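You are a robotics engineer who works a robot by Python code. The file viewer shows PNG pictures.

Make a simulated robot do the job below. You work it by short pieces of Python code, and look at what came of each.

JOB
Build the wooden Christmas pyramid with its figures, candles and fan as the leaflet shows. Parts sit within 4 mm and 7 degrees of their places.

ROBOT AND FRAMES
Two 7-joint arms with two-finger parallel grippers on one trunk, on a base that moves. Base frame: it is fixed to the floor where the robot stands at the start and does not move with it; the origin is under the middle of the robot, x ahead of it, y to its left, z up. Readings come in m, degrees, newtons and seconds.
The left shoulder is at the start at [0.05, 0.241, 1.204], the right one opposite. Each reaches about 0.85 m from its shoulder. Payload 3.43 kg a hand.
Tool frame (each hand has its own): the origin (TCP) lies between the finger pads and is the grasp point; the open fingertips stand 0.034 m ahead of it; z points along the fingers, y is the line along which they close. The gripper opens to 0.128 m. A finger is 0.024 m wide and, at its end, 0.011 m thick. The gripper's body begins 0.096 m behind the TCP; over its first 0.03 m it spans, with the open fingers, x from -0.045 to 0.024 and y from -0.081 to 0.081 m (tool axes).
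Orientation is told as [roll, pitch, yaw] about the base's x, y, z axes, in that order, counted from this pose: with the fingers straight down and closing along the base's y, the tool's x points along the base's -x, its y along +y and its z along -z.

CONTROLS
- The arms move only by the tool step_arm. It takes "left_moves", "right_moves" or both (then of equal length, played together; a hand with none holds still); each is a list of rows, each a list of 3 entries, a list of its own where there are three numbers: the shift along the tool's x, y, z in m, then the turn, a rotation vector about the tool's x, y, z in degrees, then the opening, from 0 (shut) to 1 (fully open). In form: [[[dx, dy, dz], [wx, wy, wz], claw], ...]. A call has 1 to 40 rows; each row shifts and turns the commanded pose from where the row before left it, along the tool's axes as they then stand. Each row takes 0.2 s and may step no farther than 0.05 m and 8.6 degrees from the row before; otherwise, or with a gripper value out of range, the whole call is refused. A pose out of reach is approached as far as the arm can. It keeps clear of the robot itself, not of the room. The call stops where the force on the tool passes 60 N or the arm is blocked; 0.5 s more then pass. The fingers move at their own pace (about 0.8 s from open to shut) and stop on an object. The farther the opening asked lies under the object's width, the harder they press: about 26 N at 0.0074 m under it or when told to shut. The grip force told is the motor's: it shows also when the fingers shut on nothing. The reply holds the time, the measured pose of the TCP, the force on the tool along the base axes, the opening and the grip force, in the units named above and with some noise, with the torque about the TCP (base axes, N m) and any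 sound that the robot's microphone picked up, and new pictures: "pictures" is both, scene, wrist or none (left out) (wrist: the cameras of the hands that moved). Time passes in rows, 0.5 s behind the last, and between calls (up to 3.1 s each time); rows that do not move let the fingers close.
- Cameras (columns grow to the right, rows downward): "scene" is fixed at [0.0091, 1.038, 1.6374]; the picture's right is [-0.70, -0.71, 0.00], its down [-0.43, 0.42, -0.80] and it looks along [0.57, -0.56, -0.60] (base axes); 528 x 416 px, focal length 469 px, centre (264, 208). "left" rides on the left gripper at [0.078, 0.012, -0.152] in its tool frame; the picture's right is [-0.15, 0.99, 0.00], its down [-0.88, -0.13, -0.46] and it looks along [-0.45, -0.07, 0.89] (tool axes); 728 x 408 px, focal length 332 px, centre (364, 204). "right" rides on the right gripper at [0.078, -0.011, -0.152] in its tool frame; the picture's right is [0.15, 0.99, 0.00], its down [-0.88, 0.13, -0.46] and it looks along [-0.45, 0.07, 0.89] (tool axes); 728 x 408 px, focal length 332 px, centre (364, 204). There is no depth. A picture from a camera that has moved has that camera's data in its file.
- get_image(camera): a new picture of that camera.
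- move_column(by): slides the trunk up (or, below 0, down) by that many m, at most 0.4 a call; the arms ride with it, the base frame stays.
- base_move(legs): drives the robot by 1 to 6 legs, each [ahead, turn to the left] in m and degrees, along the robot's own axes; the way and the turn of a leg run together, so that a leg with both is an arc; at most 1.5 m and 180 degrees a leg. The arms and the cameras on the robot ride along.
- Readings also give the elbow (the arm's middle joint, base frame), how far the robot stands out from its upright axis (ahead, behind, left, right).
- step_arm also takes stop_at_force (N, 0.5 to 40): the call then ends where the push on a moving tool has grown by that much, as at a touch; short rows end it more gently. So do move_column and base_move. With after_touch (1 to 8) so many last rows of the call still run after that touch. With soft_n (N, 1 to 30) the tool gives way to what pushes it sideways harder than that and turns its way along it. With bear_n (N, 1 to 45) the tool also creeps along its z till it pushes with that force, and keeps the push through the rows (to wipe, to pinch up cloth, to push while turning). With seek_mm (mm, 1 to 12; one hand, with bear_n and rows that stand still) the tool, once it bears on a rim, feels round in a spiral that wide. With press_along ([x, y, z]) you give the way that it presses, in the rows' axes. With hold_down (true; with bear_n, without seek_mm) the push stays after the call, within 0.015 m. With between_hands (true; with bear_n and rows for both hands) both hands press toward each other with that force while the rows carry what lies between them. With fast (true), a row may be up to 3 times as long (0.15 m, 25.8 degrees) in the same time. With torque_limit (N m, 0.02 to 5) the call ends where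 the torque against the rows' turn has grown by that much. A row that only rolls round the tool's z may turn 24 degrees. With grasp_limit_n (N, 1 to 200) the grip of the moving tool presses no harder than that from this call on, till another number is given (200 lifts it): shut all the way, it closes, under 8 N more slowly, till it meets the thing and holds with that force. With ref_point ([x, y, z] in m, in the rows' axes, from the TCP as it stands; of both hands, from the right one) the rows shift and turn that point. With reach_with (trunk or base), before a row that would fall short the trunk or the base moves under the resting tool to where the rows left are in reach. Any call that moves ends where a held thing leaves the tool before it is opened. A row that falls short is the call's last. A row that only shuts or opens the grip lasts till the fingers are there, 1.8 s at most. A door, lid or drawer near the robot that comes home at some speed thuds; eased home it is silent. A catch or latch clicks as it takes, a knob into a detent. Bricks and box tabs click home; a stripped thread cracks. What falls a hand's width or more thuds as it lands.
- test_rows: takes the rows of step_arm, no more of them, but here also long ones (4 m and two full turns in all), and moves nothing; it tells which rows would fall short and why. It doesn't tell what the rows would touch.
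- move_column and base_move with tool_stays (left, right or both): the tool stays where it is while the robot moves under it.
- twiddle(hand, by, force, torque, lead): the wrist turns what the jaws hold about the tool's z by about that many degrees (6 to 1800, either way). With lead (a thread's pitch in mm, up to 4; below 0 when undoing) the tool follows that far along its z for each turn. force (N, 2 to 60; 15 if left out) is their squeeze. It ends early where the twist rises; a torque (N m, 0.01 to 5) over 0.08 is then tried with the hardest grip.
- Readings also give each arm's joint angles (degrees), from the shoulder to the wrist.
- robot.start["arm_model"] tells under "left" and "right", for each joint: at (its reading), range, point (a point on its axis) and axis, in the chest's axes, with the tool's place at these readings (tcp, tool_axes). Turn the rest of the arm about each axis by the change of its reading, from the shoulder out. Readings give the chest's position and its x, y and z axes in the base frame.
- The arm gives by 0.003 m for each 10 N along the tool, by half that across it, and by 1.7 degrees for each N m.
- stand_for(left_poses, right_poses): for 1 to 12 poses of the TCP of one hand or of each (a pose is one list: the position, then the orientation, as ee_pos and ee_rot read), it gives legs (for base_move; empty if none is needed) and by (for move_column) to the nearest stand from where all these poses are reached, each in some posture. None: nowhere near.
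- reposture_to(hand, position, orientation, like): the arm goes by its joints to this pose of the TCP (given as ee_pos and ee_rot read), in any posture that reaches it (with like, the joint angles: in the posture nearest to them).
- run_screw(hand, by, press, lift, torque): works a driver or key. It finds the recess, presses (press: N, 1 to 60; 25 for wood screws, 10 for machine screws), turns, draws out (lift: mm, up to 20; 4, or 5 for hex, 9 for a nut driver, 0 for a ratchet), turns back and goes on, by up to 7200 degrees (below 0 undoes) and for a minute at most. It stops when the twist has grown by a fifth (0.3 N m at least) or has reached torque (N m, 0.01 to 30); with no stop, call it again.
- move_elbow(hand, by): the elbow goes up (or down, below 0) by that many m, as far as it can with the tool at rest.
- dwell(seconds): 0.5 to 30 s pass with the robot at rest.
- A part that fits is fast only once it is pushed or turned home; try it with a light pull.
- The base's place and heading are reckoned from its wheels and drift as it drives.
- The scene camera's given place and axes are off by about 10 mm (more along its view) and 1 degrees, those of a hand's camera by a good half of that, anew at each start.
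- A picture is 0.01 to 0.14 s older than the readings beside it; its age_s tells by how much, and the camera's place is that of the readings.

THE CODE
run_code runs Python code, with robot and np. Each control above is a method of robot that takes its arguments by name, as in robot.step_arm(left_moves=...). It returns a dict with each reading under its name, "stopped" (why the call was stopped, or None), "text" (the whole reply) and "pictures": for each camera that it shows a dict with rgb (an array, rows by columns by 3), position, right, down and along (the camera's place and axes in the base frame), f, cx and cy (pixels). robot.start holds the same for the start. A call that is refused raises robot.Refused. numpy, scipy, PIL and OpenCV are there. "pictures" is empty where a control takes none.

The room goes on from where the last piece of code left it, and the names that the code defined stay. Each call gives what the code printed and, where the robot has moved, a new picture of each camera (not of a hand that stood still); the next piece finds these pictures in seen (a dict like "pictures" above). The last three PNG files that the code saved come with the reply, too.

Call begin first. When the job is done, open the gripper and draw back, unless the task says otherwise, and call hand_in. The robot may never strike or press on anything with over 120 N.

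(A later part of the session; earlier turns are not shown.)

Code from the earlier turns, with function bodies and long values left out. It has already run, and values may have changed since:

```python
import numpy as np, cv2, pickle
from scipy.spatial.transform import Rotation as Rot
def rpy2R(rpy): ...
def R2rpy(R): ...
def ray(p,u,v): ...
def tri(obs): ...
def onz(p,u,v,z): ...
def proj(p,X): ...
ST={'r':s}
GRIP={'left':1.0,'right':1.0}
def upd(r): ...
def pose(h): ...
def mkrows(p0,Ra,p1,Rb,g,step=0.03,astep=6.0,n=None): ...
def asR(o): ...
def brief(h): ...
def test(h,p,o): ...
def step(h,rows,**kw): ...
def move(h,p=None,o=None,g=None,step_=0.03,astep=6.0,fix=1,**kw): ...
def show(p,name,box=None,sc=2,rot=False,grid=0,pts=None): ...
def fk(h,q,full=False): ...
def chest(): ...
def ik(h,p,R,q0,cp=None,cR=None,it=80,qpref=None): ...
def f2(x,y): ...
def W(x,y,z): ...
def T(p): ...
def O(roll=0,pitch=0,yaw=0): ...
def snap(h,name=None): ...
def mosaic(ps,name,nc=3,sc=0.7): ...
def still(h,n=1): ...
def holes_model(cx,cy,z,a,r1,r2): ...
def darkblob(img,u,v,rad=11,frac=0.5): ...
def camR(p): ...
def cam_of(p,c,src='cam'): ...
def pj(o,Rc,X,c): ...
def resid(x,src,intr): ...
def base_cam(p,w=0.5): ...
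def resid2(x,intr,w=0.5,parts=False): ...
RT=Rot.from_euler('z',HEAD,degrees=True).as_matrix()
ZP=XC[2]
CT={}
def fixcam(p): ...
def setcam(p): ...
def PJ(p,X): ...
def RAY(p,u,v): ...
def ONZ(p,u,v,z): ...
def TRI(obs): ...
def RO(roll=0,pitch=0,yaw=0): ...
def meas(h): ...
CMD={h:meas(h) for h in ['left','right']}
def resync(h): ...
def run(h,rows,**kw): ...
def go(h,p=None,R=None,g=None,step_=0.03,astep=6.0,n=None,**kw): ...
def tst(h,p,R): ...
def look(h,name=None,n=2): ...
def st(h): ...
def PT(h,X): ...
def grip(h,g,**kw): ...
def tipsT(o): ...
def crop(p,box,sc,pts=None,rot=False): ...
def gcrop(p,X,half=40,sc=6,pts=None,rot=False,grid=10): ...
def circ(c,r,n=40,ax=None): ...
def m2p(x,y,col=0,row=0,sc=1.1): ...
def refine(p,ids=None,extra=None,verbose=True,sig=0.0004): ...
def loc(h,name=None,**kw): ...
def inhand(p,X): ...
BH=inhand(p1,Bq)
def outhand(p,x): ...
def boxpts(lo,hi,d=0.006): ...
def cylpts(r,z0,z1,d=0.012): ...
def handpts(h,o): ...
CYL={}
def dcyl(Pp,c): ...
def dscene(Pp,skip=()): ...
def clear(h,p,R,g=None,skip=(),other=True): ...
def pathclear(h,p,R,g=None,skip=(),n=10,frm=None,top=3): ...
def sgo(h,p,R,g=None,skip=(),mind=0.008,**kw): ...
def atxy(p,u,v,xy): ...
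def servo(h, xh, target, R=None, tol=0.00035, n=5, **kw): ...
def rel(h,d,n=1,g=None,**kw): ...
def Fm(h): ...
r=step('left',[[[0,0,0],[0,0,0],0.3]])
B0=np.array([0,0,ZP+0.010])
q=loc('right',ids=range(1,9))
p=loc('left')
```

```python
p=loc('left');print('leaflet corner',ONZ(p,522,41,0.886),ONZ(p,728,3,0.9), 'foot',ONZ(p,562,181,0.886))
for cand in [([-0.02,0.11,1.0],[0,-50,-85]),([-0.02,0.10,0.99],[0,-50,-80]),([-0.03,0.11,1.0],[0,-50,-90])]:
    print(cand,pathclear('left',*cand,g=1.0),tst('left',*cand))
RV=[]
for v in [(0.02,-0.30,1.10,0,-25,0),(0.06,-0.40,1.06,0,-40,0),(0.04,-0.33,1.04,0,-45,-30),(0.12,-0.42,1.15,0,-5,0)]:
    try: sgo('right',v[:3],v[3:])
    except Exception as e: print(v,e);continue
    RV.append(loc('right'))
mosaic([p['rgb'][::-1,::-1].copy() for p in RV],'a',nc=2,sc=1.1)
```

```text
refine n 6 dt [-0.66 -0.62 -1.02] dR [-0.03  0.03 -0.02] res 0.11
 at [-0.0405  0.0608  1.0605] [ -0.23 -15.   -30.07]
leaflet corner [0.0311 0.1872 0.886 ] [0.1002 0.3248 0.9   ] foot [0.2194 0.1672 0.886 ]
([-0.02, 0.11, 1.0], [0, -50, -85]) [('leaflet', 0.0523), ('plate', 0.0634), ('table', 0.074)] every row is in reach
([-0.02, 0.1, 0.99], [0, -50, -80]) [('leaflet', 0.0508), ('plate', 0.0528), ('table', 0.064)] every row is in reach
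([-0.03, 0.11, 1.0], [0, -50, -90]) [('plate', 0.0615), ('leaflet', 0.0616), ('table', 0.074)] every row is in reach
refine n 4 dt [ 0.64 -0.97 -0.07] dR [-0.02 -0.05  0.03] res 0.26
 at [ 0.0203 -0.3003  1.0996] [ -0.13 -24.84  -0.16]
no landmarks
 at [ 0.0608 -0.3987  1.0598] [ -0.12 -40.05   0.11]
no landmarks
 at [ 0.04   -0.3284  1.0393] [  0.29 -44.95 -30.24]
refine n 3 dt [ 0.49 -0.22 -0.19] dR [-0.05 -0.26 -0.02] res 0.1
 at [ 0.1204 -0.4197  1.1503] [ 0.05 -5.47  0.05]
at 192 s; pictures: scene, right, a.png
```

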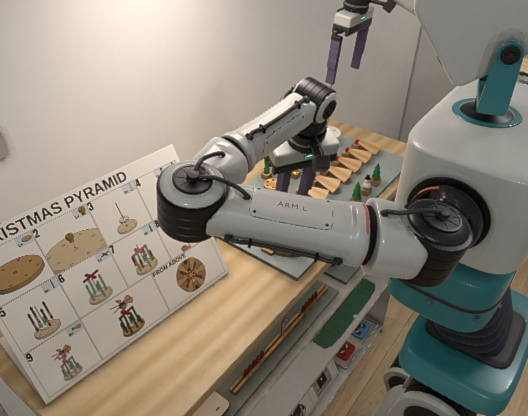

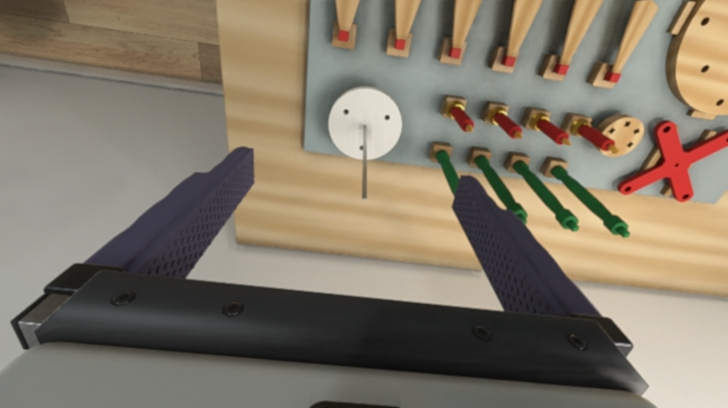

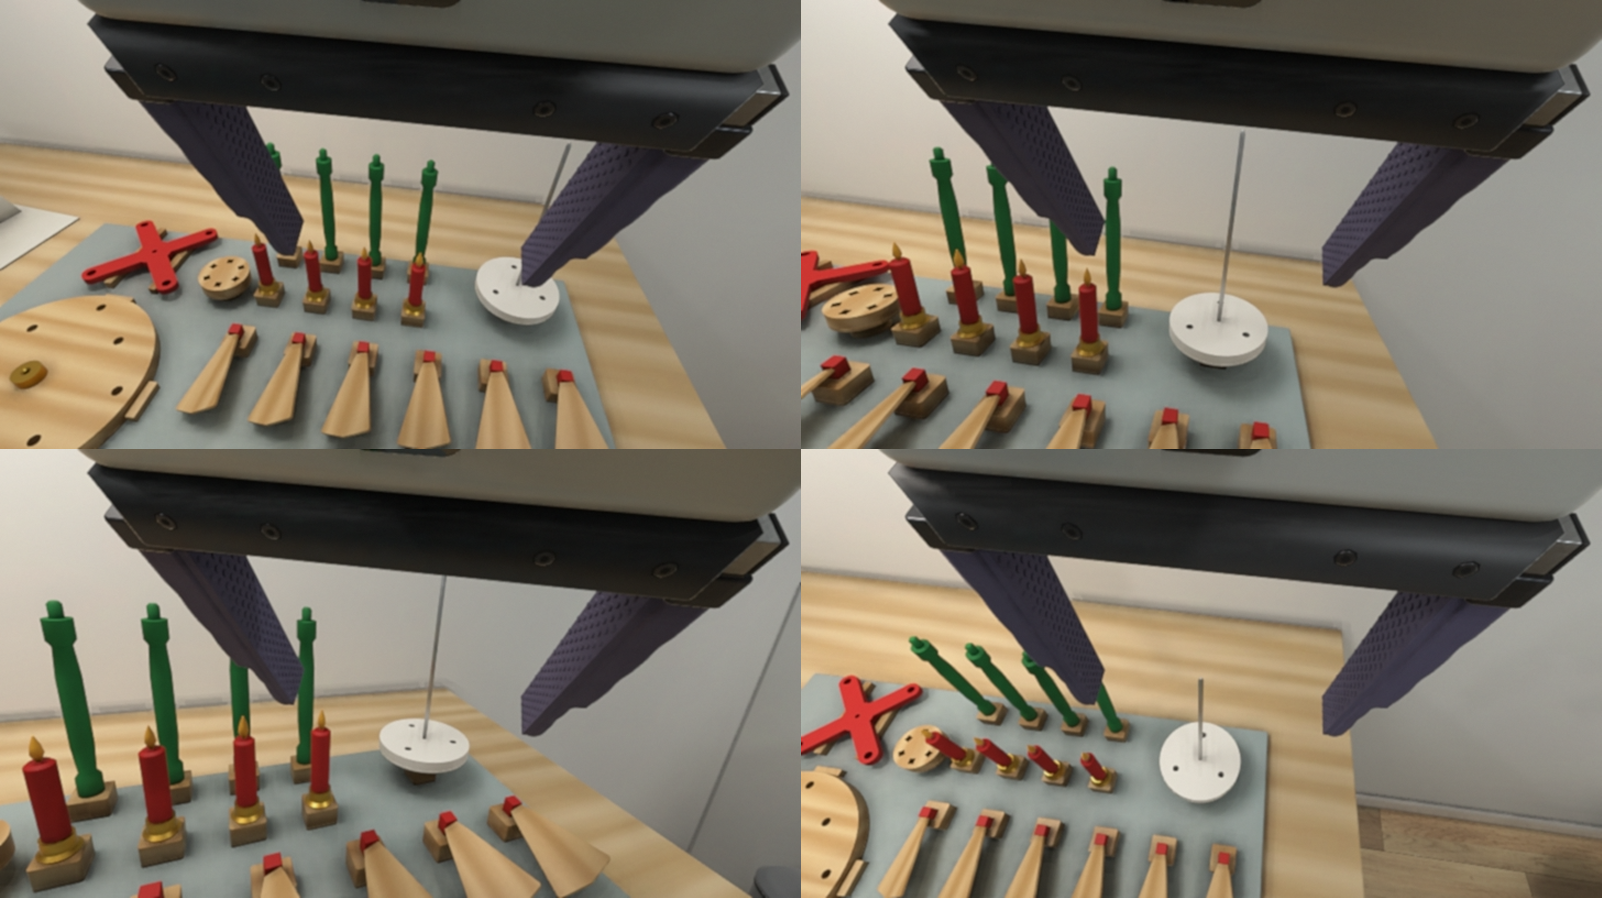

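```python
def tr(l):
    return TRI([(RV[i],*m2p(x,y,i%2,i//2)) for i,x,y in l])
sh_top,e=tr([(0,569,144),(1,1242,132),(3,1201,680)]);print('shaft top',sh_top,e)
sh_bot,e=tr([(1,1219,319),(2,426,737),(3,1200,759)]);print('shaft bot',sh_bot,e)
TH=[]
for l in [[(0,495,292),(1,1189,327),(2,408,748),(3,1176,768)],[(0,542,298),(1,1246,335),(2,452,741),(3,1221,775)],[(0,514,267),(2,411,725),(3,1203,735)]]:
    x,e=tr(l);TH.append(x);print('hole',x,e)
TH=np.array(TH);c=TH.mean(0);print(c,np.linalg.norm(TH-c,axis=1),np.degrees(np.arctan2(*(TH-c)[:,1::-1].T)))
for n,l in dict(p0=[(0,270,144),(1,937,149),(2,54,602),(3,913,639)],p1=[(0,323,150),(2,153,604),(3,969,646)],p3=[(0,431,161),(1,1113,168),(2,306,608)],c0=[(0,257,233),(1,895,242),(2,36,736)],c1=[(0,310,239),(1,958,248),(2,151,724)],c2=[(0,365,246),(1,1022,258),(2,243,715)],c3=[(0,420,252),(1,1087,268),(2,322,709)],b1=[(0,235,328),(1,835,362),(3,929,812)],b6=[(0,565,375),(1,1261,428),(2,512,802),(3,1223,857)]).items(): print(n,*tr(l))
mosaic([gcrop(p,c,50,7,PJ(p,np.r_[circ(c,0.04),circ(c-[0,0,0.008],0.04),TH]),rot=True) for p in RV],'a',2,1)
```

```text
shaft top [ 0.1508 -0.4107  1.0947] [0.6749 1.0671 0.4612]
shaft bot [ 0.1519 -0.4108  0.9349] [0.5527 0.4003 0.2836]
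hole [ 0.1395 -0.3872  0.9329] [1.1551 1.0283 0.7965 0.4866]
hole [ 0.1393 -0.4343  0.9331] [1.3451 0.474  1.6665 0.7395]
hole [ 0.1801 -0.4107  0.9333] [1.6899 1.5637 0.4895]
[ 0.153  -0.4107  0.9331] [0.0271 0.0273 0.0271] [ 119.7344 -120.0231    0.0615]
p0 [ 0.1855 -0.1494  1.0481] [1.5655 0.7162 1.2497 0.5498]
p1 [ 0.1853 -0.2021  1.0484] [1.3895 1.5559 0.5528]
p3 [ 0.1886 -0.3059  1.0478] [1.5171 0.5866 0.977 ]
c0 [ 0.1254 -0.1505  0.9857] [1.8382 0.6856 1.2827]
c1 [ 0.1258 -0.2025  0.9867] [1.299  1.015  1.1196]
c2 [ 0.1267 -0.254   0.9858] [1.8404 0.5456 1.3456]
c3 [ 0.1273 -0.306   0.985 ] [1.5593 1.0574 0.5666]
b1 [ 0.0645 -0.1463  0.9197] [0.9442 1.4181 2.1565]
b6 [ 0.0656 -0.4457  0.9178] [1.191  0.7877 1.111  0.4404]
at 192 s; pictures: a.png
```

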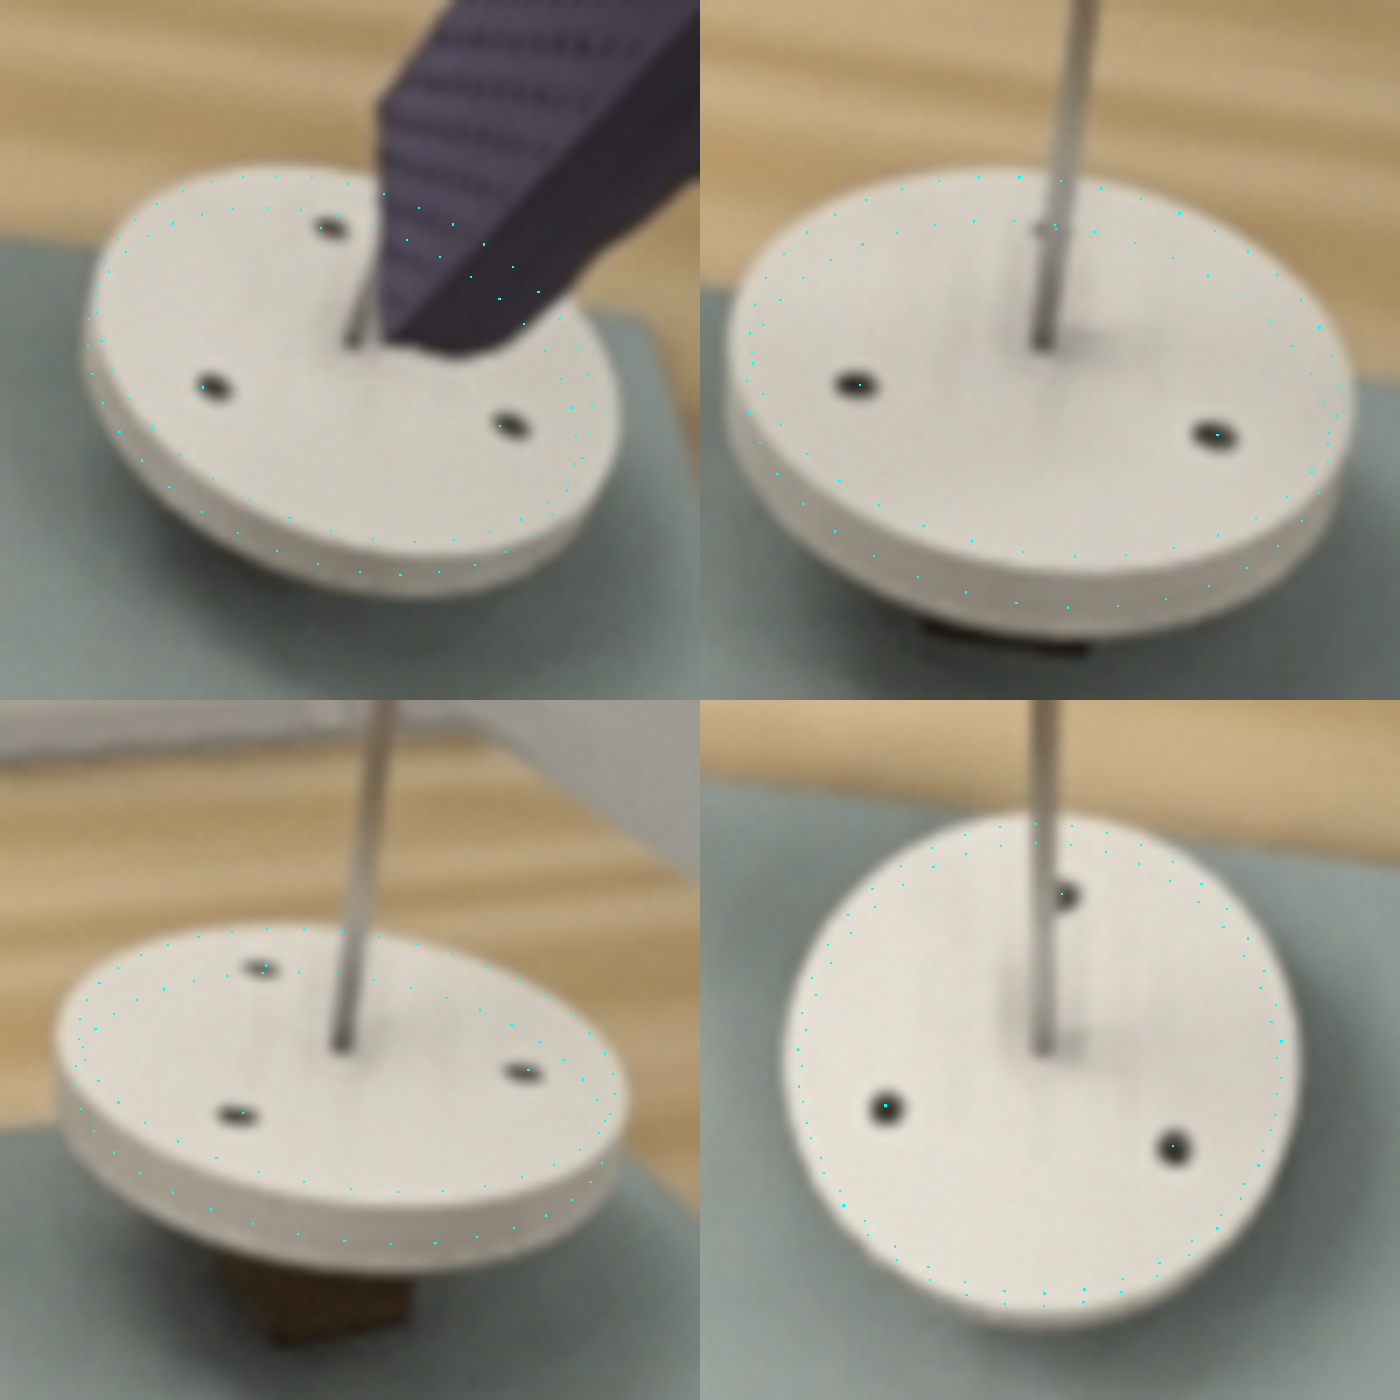

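```python
for i in range(4):
    CYL['pil%d'%i]=(0.1855+0.001*i,-0.1494-0.0522*i,0.009,0.89,1.05);CYL['can%d'%i]=(0.1254+0.0006*i,-0.1505-0.052*i,0.011,0.89,0.988)
CYL['shaft']=(0.152,-0.4107,0.003,0.89,1.096);CYL['disc']=(0.152,-0.4107,0.043,0.89,0.934)
for i in range(6): CYL['bl%d'%i]=(0.03,-0.146-0.06*i,0.045,0.89,0.93)
sgo('left',[-0.02,0.10,1.03],[0,-35,-70],g=0.75)
sgo('left',[-0.02,0.11,0.975],[0,-54,-85]);q=loc('left');print(q['o'],ST['r']['left_elbow'])
sgo('right',[0.152,-0.4107,1.145],[0,0,0],g=0.25)
sgo('right',[0.152,-0.4107,1.09],[0,0,0],skip=['shaft']);pa=loc('right')
mosaic([gcrop(pa,[0.152,-0.4107,0.98],(80,90),5,PJ(pa,np.r_[circ(c,0.0425),TH,[sh_top],[sh_bot]]))],'a',1,1)
```

```text
refine n 7 dt [-0.24  0.11 -0.31] dR [-0.03 -0.01 -0.  ] res 0.18
 at [-0.0201  0.1104  0.9753] [ -0.08 -53.95 -84.66]
[-0.026   0.2837  1.0087] [0.2671, 0.856, 1.164]
no landmarks
 at [ 0.1527 -0.4106  1.0879] [0.02 0.39 0.18]
at 199 s; pictures: scene, right, left, a.png
```

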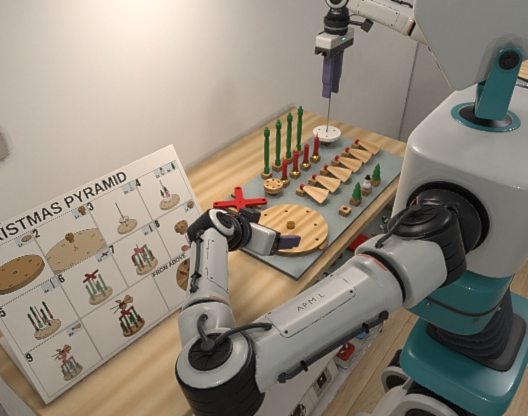

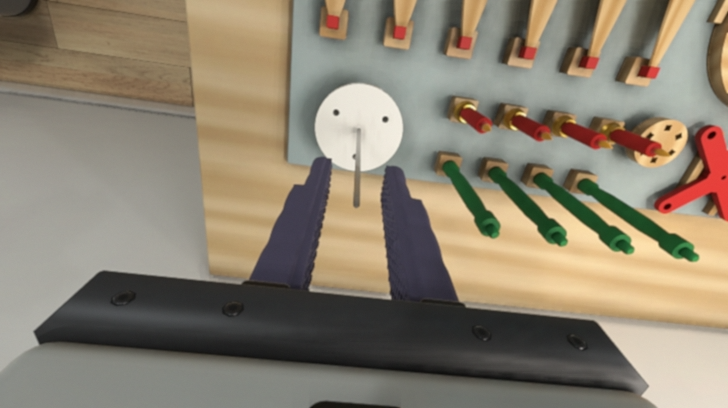

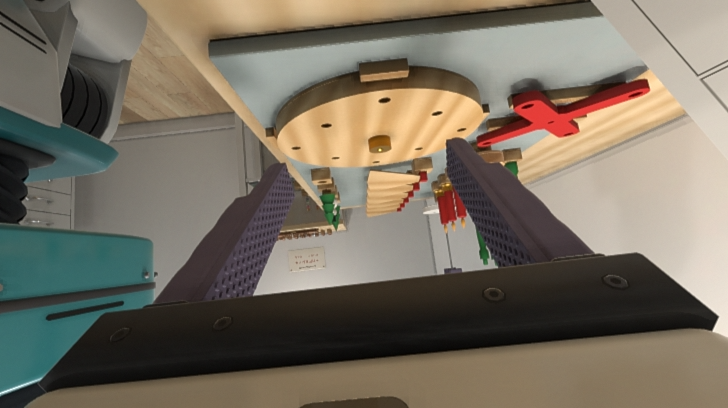

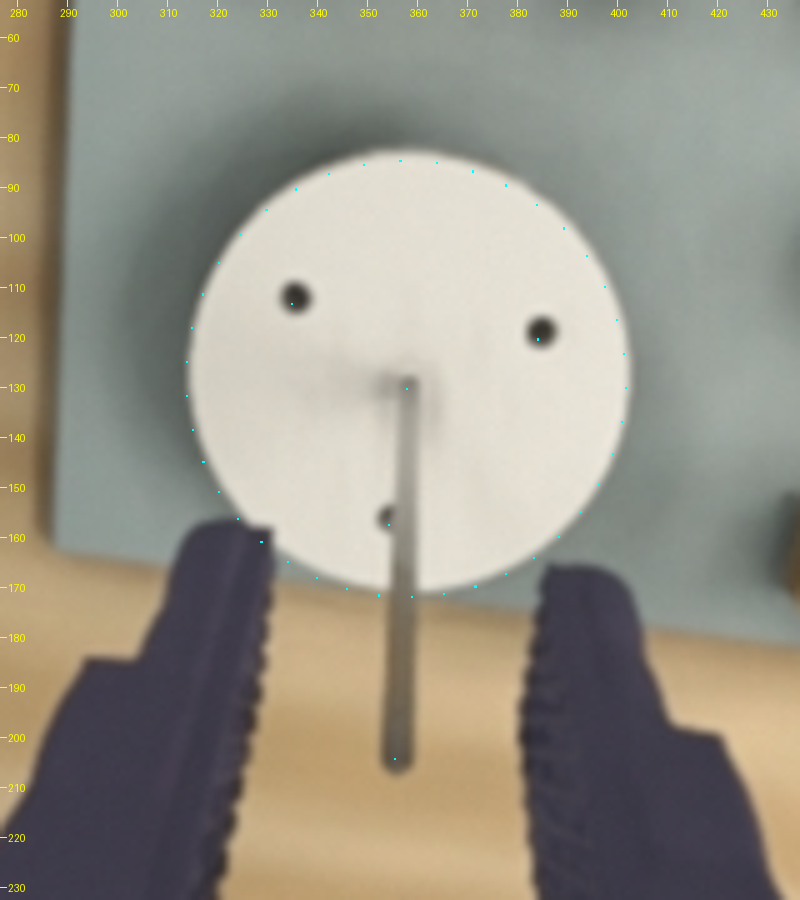

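```python
def disc_seen(p,c0,a0=0.,ids=(0,1,2),zfix=None):
    H=np.array([[c0[0]+0.027*np.cos(np.radians(a0+k)),c0[1]+0.027*np.sin(np.radians(a0+k)),c0[2]] for k in (0,120,-120)]);out={}
    for k in ids:
        b=darkblob(p['rgb'],*PJ(p,H[k]),rad=8)
        if b: out[k]=ONZ(p,b[0],b[1],c0[2])
    return out
o=disc_seen(pa,c,ids=(1,2));print(o)
cc=(o[1]+o[2])/2+[0.0135,0,0];print(cc)
go('right',[cc[0]-0.0005,cc[1],1.04],[0,0,0],step_=0.01);pb=loc('right')
o=disc_seen(pb,c,ids=(1,2));cc=(o[1]+o[2])/2+[0.0135,0,0];print(o,cc,inhand(pb,cc))
mosaic([gcrop(pb,[0.152,-0.4107,0.98],(80,110),4,PJ(pb,np.r_[circ(cc,0.0425),[cc+[0,0,z] for z in np.arange(0,0.165,0.01)]]))],'a',1,1)
```

```text
{1: array([ 0.138 , -0.3867,  0.9331]), 2: array([ 0.1381, -0.4337,  0.9331])}
[ 0.1515 -0.4102  0.9331]
no landmarks
 at [ 0.1505 -0.4102  1.04  ] [0.   0.42 0.14]
{1: array([ 0.139 , -0.3868,  0.9331]), 2: array([ 0.139 , -0.434 ,  0.9331])} [ 0.1525 -0.4104  0.9331] [-0.0027 -0.0003  0.1069]
at 201 s; pictures: scene, right, a.png
```

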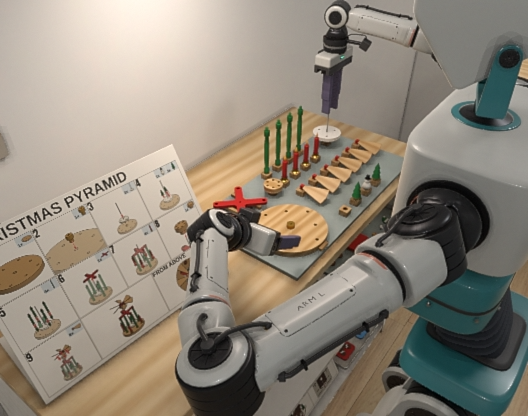

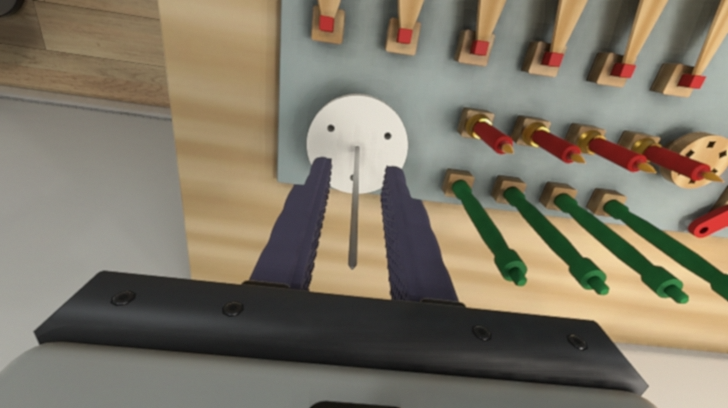

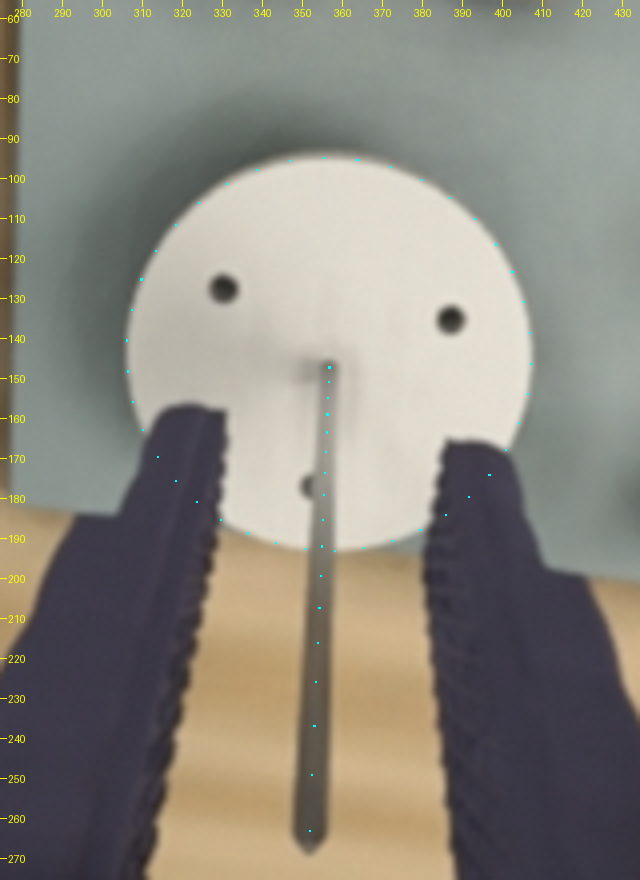

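```python
grip('right',0.08);grip('right',0.0);pc=look('right');st('right')
for dz in [0.003,0.006,0.012]:
    rel('right',[0,0,dz],3);st('right')
rel('right',[0,0,0.02],4);st('right');pd=look('right')
DH=inhand(pb,cc);DR=pb['RT'].T   # disc top centre in hand, and table axes in hand
def disc_pts(p): 
    c_=outhand(p,DH);A=p['RT']@DR
    return np.r_[circ(c_,0.0425,40,A),circ(c_,0.027,3,A),[c_+A@[0,0,z] for z in np.arange(0,0.165,0.01)]]
mosaic([gcrop(p,(356,180),(80,110),4,PJ(p,disc_pts(p))) for p in (pc,pd)],'a',2,1)
```

```text
right T [ 0.1514 -0.4105  1.0399] rpy [-0.   0.4  0.1] F [0.1 0.8 0.8] M [ 0.01 -0.02  0.  ] open 0.0031 gf 25.9
right T [ 0.1495 -0.4091  1.0439] rpy [0.1 0.4 0. ] F [-0.2 -0.2 -0.5] M [-0.02 -0.01 -0.02] open 0.0031 gf 25.9
right T [ 0.1497 -0.4099  1.0481] rpy [0.  0.4 0. ] F [ 0.7 -0.9  0.2] M [-0.05  0.01  0.  ] open 0.0031 gf 26.0
right T [ 0.1489 -0.4091  1.062 ] rpy [0.1 0.4 0.1] F [-0.7 -0.7  0. ] M [-0.01 -0.01  0.01] open 0.0031 gf 25.8
right T [ 0.149  -0.4108  1.0818] rpy [0.1 0.4 0.1] F [-1.  -0.1 -0.9] M [0.01 0.02 0.  ] open 0.0031 gf 26.3
at 207 s; pictures: scene, right, a.png
```

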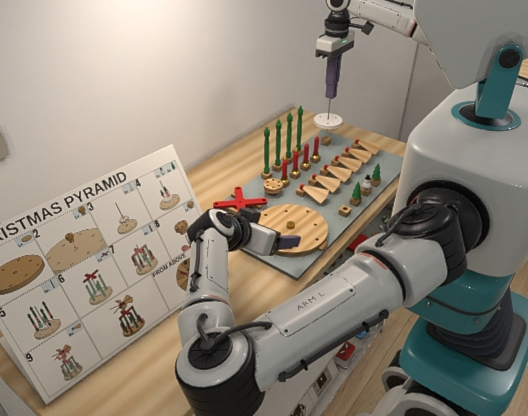

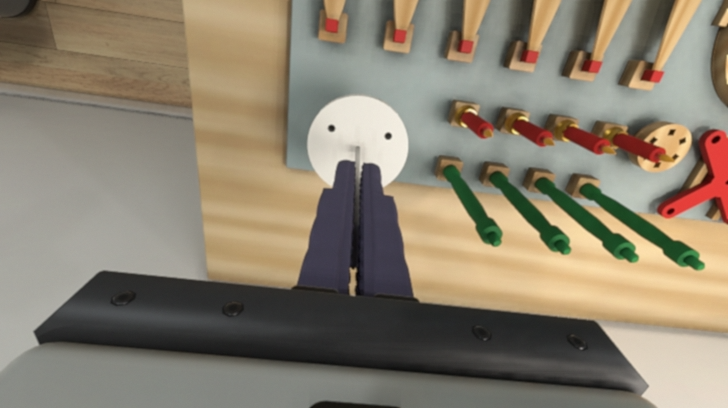

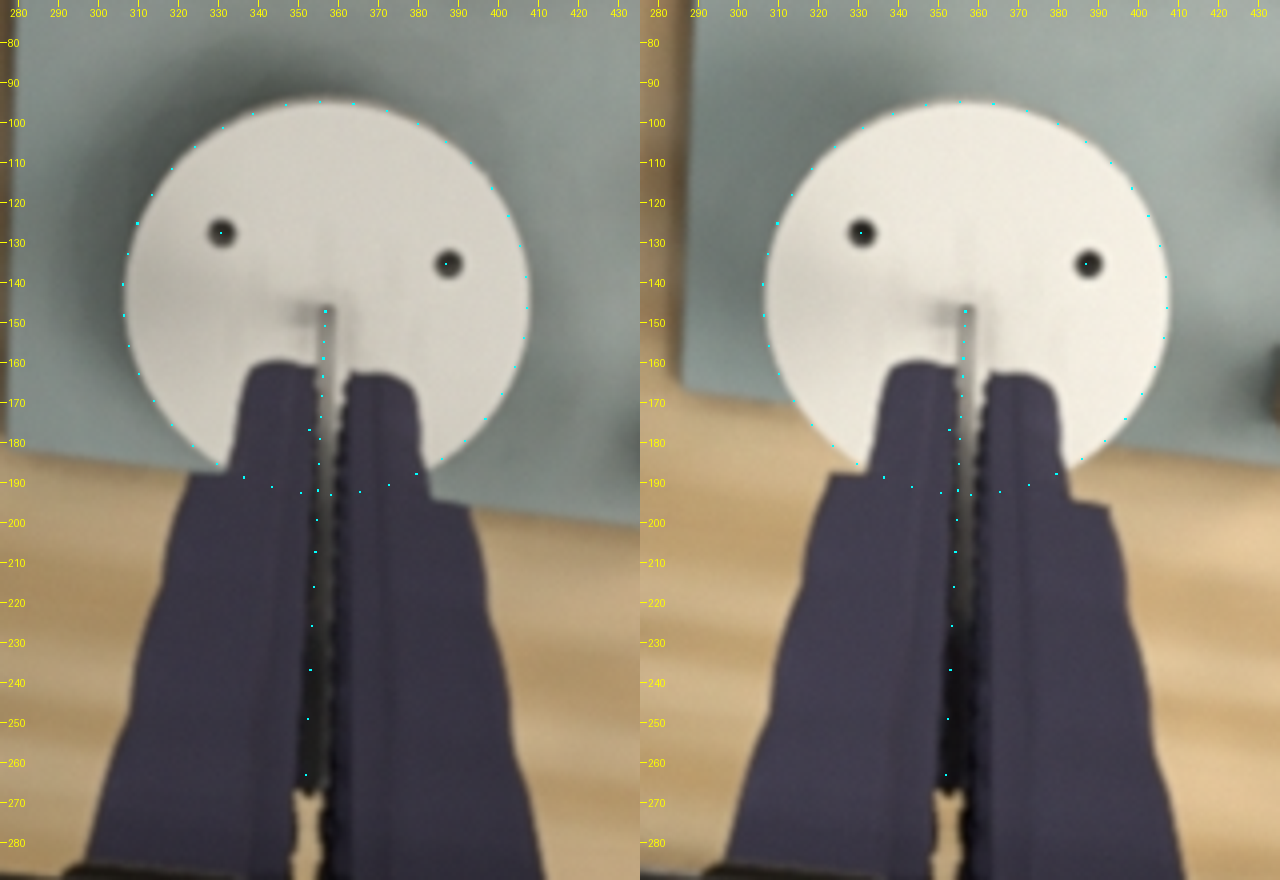

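```python
del CYL['shaft'],CYL['disc']
Rg=DR.T.copy()   # tool orientation that keeps the shaft upright
go('right',[0.148,-0.41,1.125],Rg,step_=0.015)
go('right',[0.01,-0.38,1.125],Rg,step_=0.02)
sgo('right',[0.0,-0.02,1.125],Rg,step_=0.02)
sgo('right',np.array([0,0,0.975])-Rg@DH,Rg,step_=0.01)
p=loc('right');q=loc('left');dc=outhand(p,DH);print(dc)
mosaic([gcrop(q,[0,0,0.95],(70,60),8,PJ(q,np.r_[disc_pts(p)[:40],[dc-[0,0,z] for z in (0.02,0.03,0.04)],circ(B0,0.003,8)]),rot=True)],'a',1,1)
```

```text
refine n 5 dt [0.3  0.61 0.57] dR [ 0.01 -0.01  0.03] res 0.31
 at [-0.0009  0.0013  1.0815] [-0.11  0.39  0.2 ]
refine n 7 dt [-0.34  0.15 -0.54] dR [-0.01 -0.02 -0.04] res 0.19
 at [-0.0201  0.1105  0.9752] [ -0.05 -53.98 -84.67]
[0.0011 0.0009 0.9746]
at 217 s; pictures: scene, right, a.png
```

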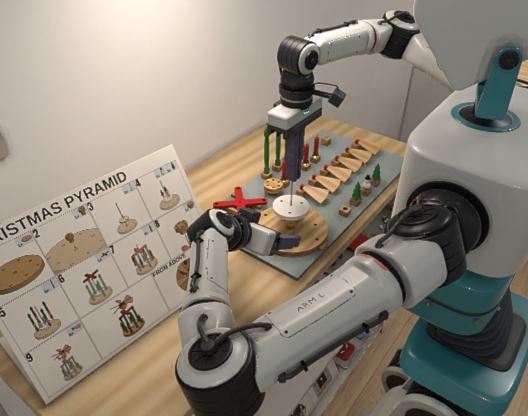

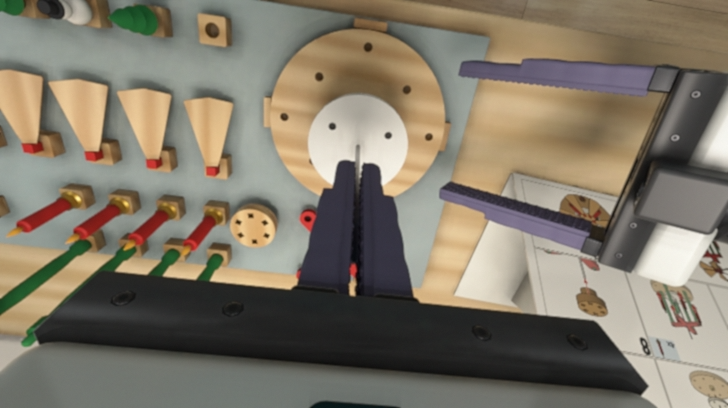

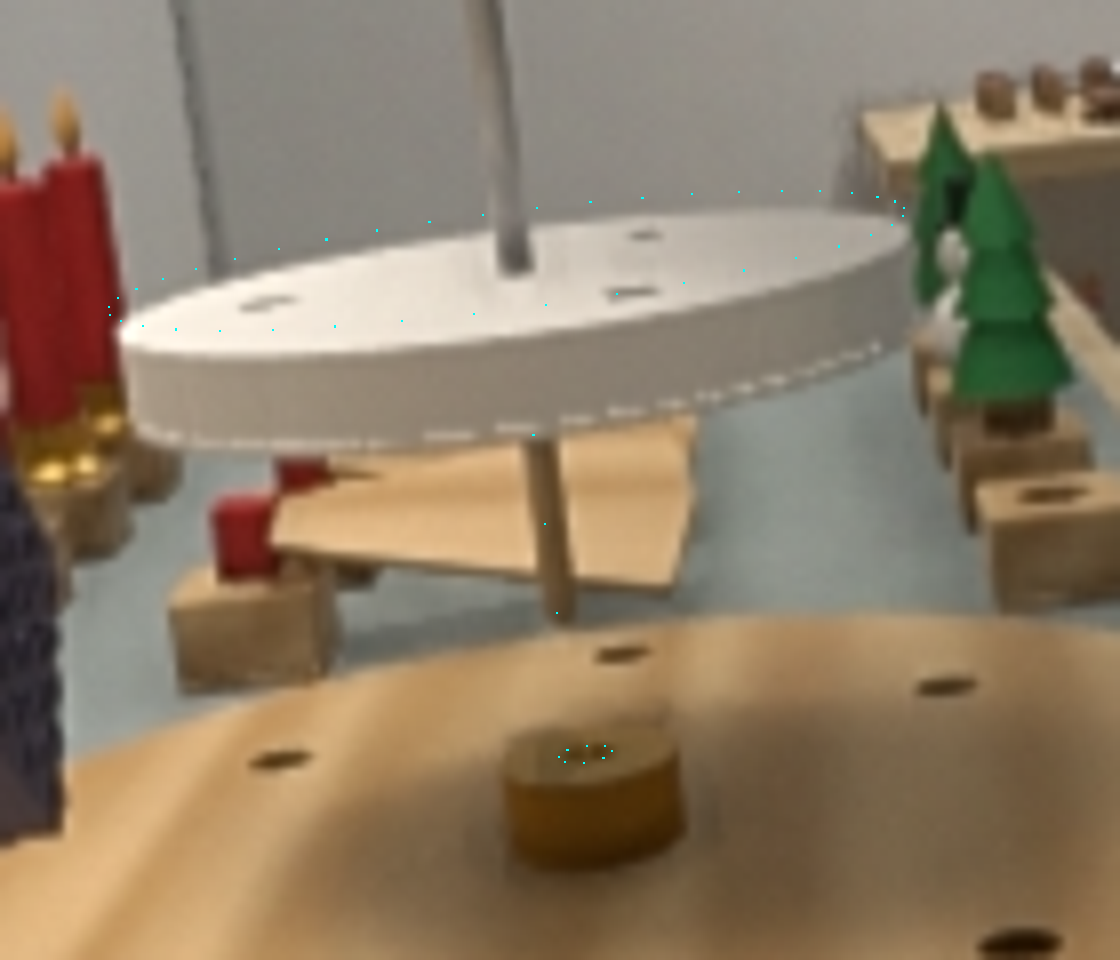

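```python
t_=CT['right']['t'];DH=t_+(DH-t_)*(1+0.0022/0.27);STIP=DH+DR@[0,0,-0.039];print(DH,STIP)
def servo(h,xh,target,R=None,tol=0.00035,n=5,ztol=0.0012,**kw):
    for i in range(n):
        p=loc(h,**kw);Rr=CMD[h][1] if R is None else R
        e=np.asarray(target)-outhand(p,xh);print('  err mm',(e*1e3).round(2))
        if np.hypot(*e[:2])<tol and abs(e[2])<ztol: break
        if i==n-1: break
        if R is None or np.degrees(Rot.from_matrix(Rr@CMD[h][1].T).magnitude())<0.5: Rr=CMD[h][1]
        k=np.where(np.abs(e)<0.0025,0.55,1.0)
        go(h,np.asarray(target)-e*(1-k)-Rr@xh,Rr,step_=0.006)
    return p
p=servo('right',STIP,[0,0,0.9205],Rg,verbose=False)
q=loc('left');dc=outhand(p,DH)
mosaic([gcrop(q,[0,0,0.93],(50,40),10,PJ(q,np.r_[disc_pts(p)[:40],[outhand(p,STIP)],circ(B0,0.003,8)]),rot=True)],'a',1,1)
```

```text
[-0.0034 -0.0002  0.1091] [-0.0037 -0.0002  0.1481]
 at [-0.0009  0.0013  1.0817] [-0.1   0.39  0.19]
  err mm [ -1.83  -0.86 -13.06]
 at [-0.0017  0.0015  1.0684] [-0.13  0.45  0.2 ]
  err mm [-0.86 -0.95  0.26]
 at [-0.0024  0.0008  1.0693] [-0.12  0.46  0.2 ]
  err mm [-0.13 -0.28 -0.72]
refine n 7 dt [-0.34  0.12 -0.55] dR [-0.02 -0.02 -0.03] res 0.22
 at [-0.0201  0.1105  0.9752] [ -0.04 -53.99 -84.67]
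at 221 s; pictures: scene, right, a.png
```

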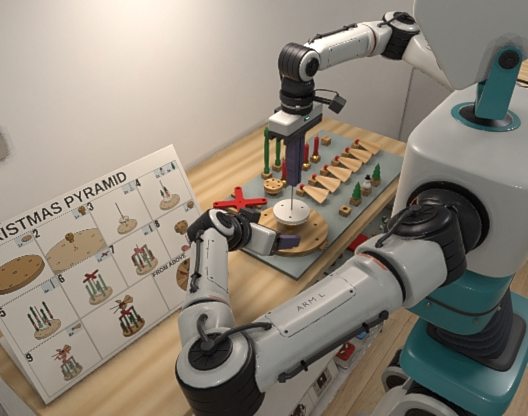

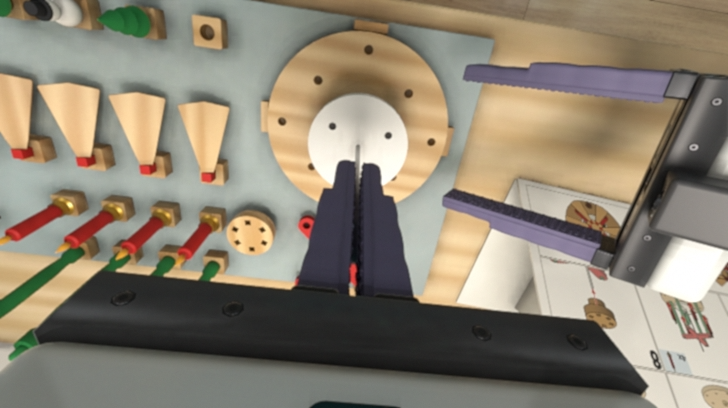

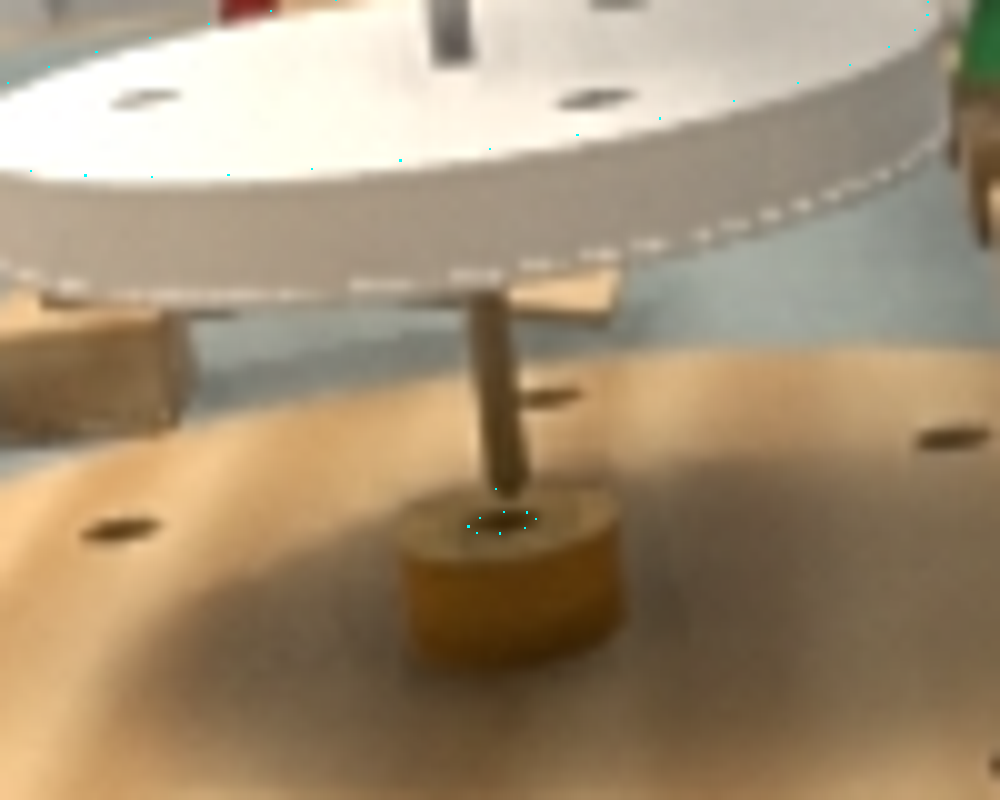

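```python
STIP=STIP+DR@[-0.0006,0,-0.0005];DH=DH+DR@[-0.0005,0,-0.0005]
rel('right',[0.0004,-0.0001,-0.001])
r=rel('right',[0,0,-0.024],24,stop_at_force=4);st('right');p=loc('right');print(outhand(p,STIP),outhand(p,DH))
q=loc('left');print(Fm('right'))
mosaic([gcrop(q,[0,0,0.93],(60,40),10,PJ(q,np.r_[disc_pts(p)[:40],[outhand(p,STIP)],circ(B0,0.003,8)]),rot=True)],'a',1,1)
```

```text
STOPPED: stopped in row 24 (right hand): the force on the tool changed by as much as was asked; the commanded pose now lies on the row's line, as far along as the tool got
right T [-0.0022  0.0004  1.0469] rpy [-0.3  0.5  0.1] F [-0.2 -0.2  0.5] M [-0.04 -0.   -0.02] open 0.0031 gf 26.1
refine n 7 dt [ 0.1  -0.52  0.03] dR [-0.03 -0.   -0.05] res 0.14
 at [-0.0021  0.0009  1.0478] [-0.44  0.39  0.15]
[ 0.     -0.0004  0.8991] [ 0.0001 -0.0001  0.9381]
refine n 6 dt [-0.34  0.27 -0.42] dR [ 0.01 -0.02 -0.04] res 0.32
 at [-0.02    0.1105  0.9753] [ -0.05 -53.96 -84.68]
[ 1.3111 -0.7008  0.9   ]
at 228 s; pictures: scene, right, a.png
```

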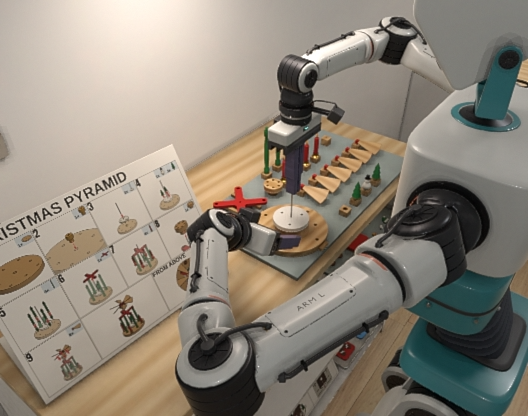

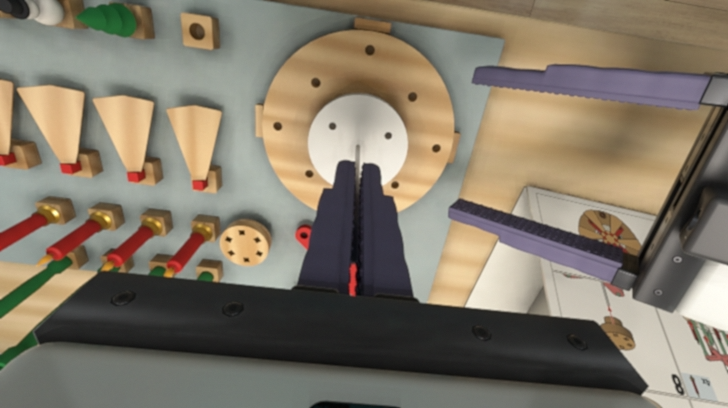

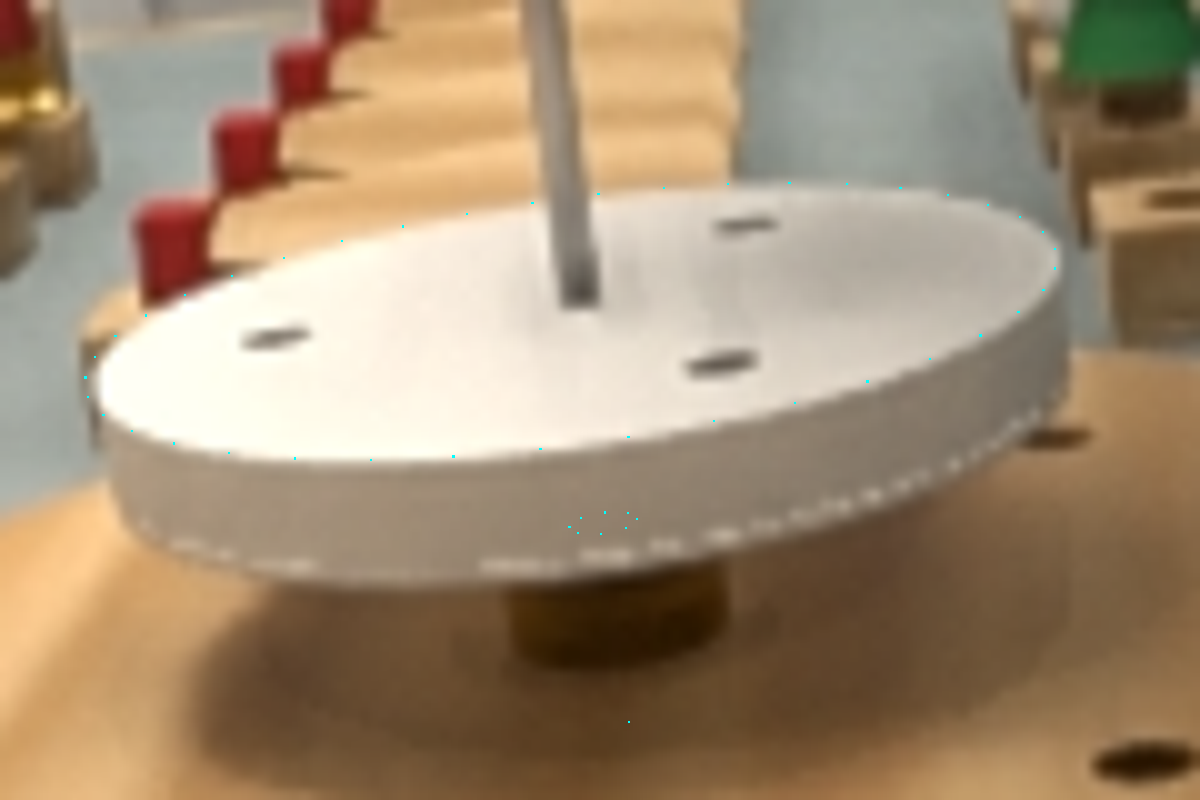

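```python
def press(h,fmax=10,dmax=0.008,d=0.001,verbose=True):
    # step down along table -z until the force is reached; returns steps taken
    R=CMD[h][1];n=0
    while n*d<dmax:
        r=step(h,[[(R.T@[0,0,-d]).tolist(),[0,0,0],GRIP[h]]]);n+=1;F=Fm(h)
        if verbose: print('  ',n,F.round(1),meas(h)[0])
        if F[2]>fmax or np.hypot(*F[:2])>fmax: break
    return n
def unpress(h,fmin=1.5,dmax=0.008,d=0.001):
    R=CMD[h][1];n=0
    while n*d<dmax:
        F=Fm(h)
        if F[2]<fmin: break
        k=max(1,int((F[2]-fmin)/2.6*0.001/d));step(h,[[(R.T@[0,0,d]).tolist(),[0,0,0],GRIP[h]]]*k);n+=k
    resync(h);print('  unpressed',F.round(1))
press('right',10);p=loc('right');print(outhand(p,STIP));unpress('right')
grip('right',0.08);grip('right',0.3);p=loc('right');q=loc('left')
o=disc_seen(p,[0,0,0.938],ids=(1,2));print(o)
mosaic([gcrop(q,[0,0,0.98],(70,100),4,PJ(q,np.r_[circ([0,0,0.938],0.0428),[[0,0,z] for z in np.arange(0.94,1.1,0.01)]]),rot=True),gcrop(p,[0,0,0.98],(70,100),4,PJ(p,np.r_[circ([0,0,0.938],0.0428),[[0,0,z] for z in np.arange(0.94,1.11,0.01)]]),rot=True)],'a',2,1)
```

```text
1 [ 1.8  0.5 -0.7] [-0.0025  0.0019  1.0478]
   2 [ 1.1 -0.5  4.7] [-0.0027  0.0016  1.0478]
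   3 [ 0.7 -0.7  6.3] [-0.0023  0.002   1.0478]
   4 [ 0.7 -0.4  7. ] [-0.0023  0.002   1.0478]
   5 [ 0.7 -0.4  8.9] [-0.0023  0.0021  1.0478]
   6 [ 0.4 -0.2 12.8] [-0.0023  0.0022  1.0478]
refine n 7 dt [-0.01 -0.72  0.51] dR [-0.03  0.01 -0.01] res 0.15
 at [-0.0021  0.0009  1.0475] [-0.43  0.39  0.16]
[ 0.     -0.0004  0.8989]
  unpressed [ 1.  -0.6  0.4]
refine n 5 dt [-0.31 -0.32  0.66] dR [-0.06  0.03  0.04] res 0.17
 at [-0.0022  0.0013  1.0477] [-0.46  0.41  0.15]
refine n 6 dt [-0.71  0.02 -0.43] dR [ 0.01 -0.   -0.03] res 0.32
 at [-0.0199  0.1106  0.9754] [ -0.08 -53.96 -84.69]
{1: array([-0.0126,  0.0245,  0.938 ]), 2: array([-0.0141, -0.0225,  0.938 ])}
at 241 s; pictures: scene, right, a.png
```

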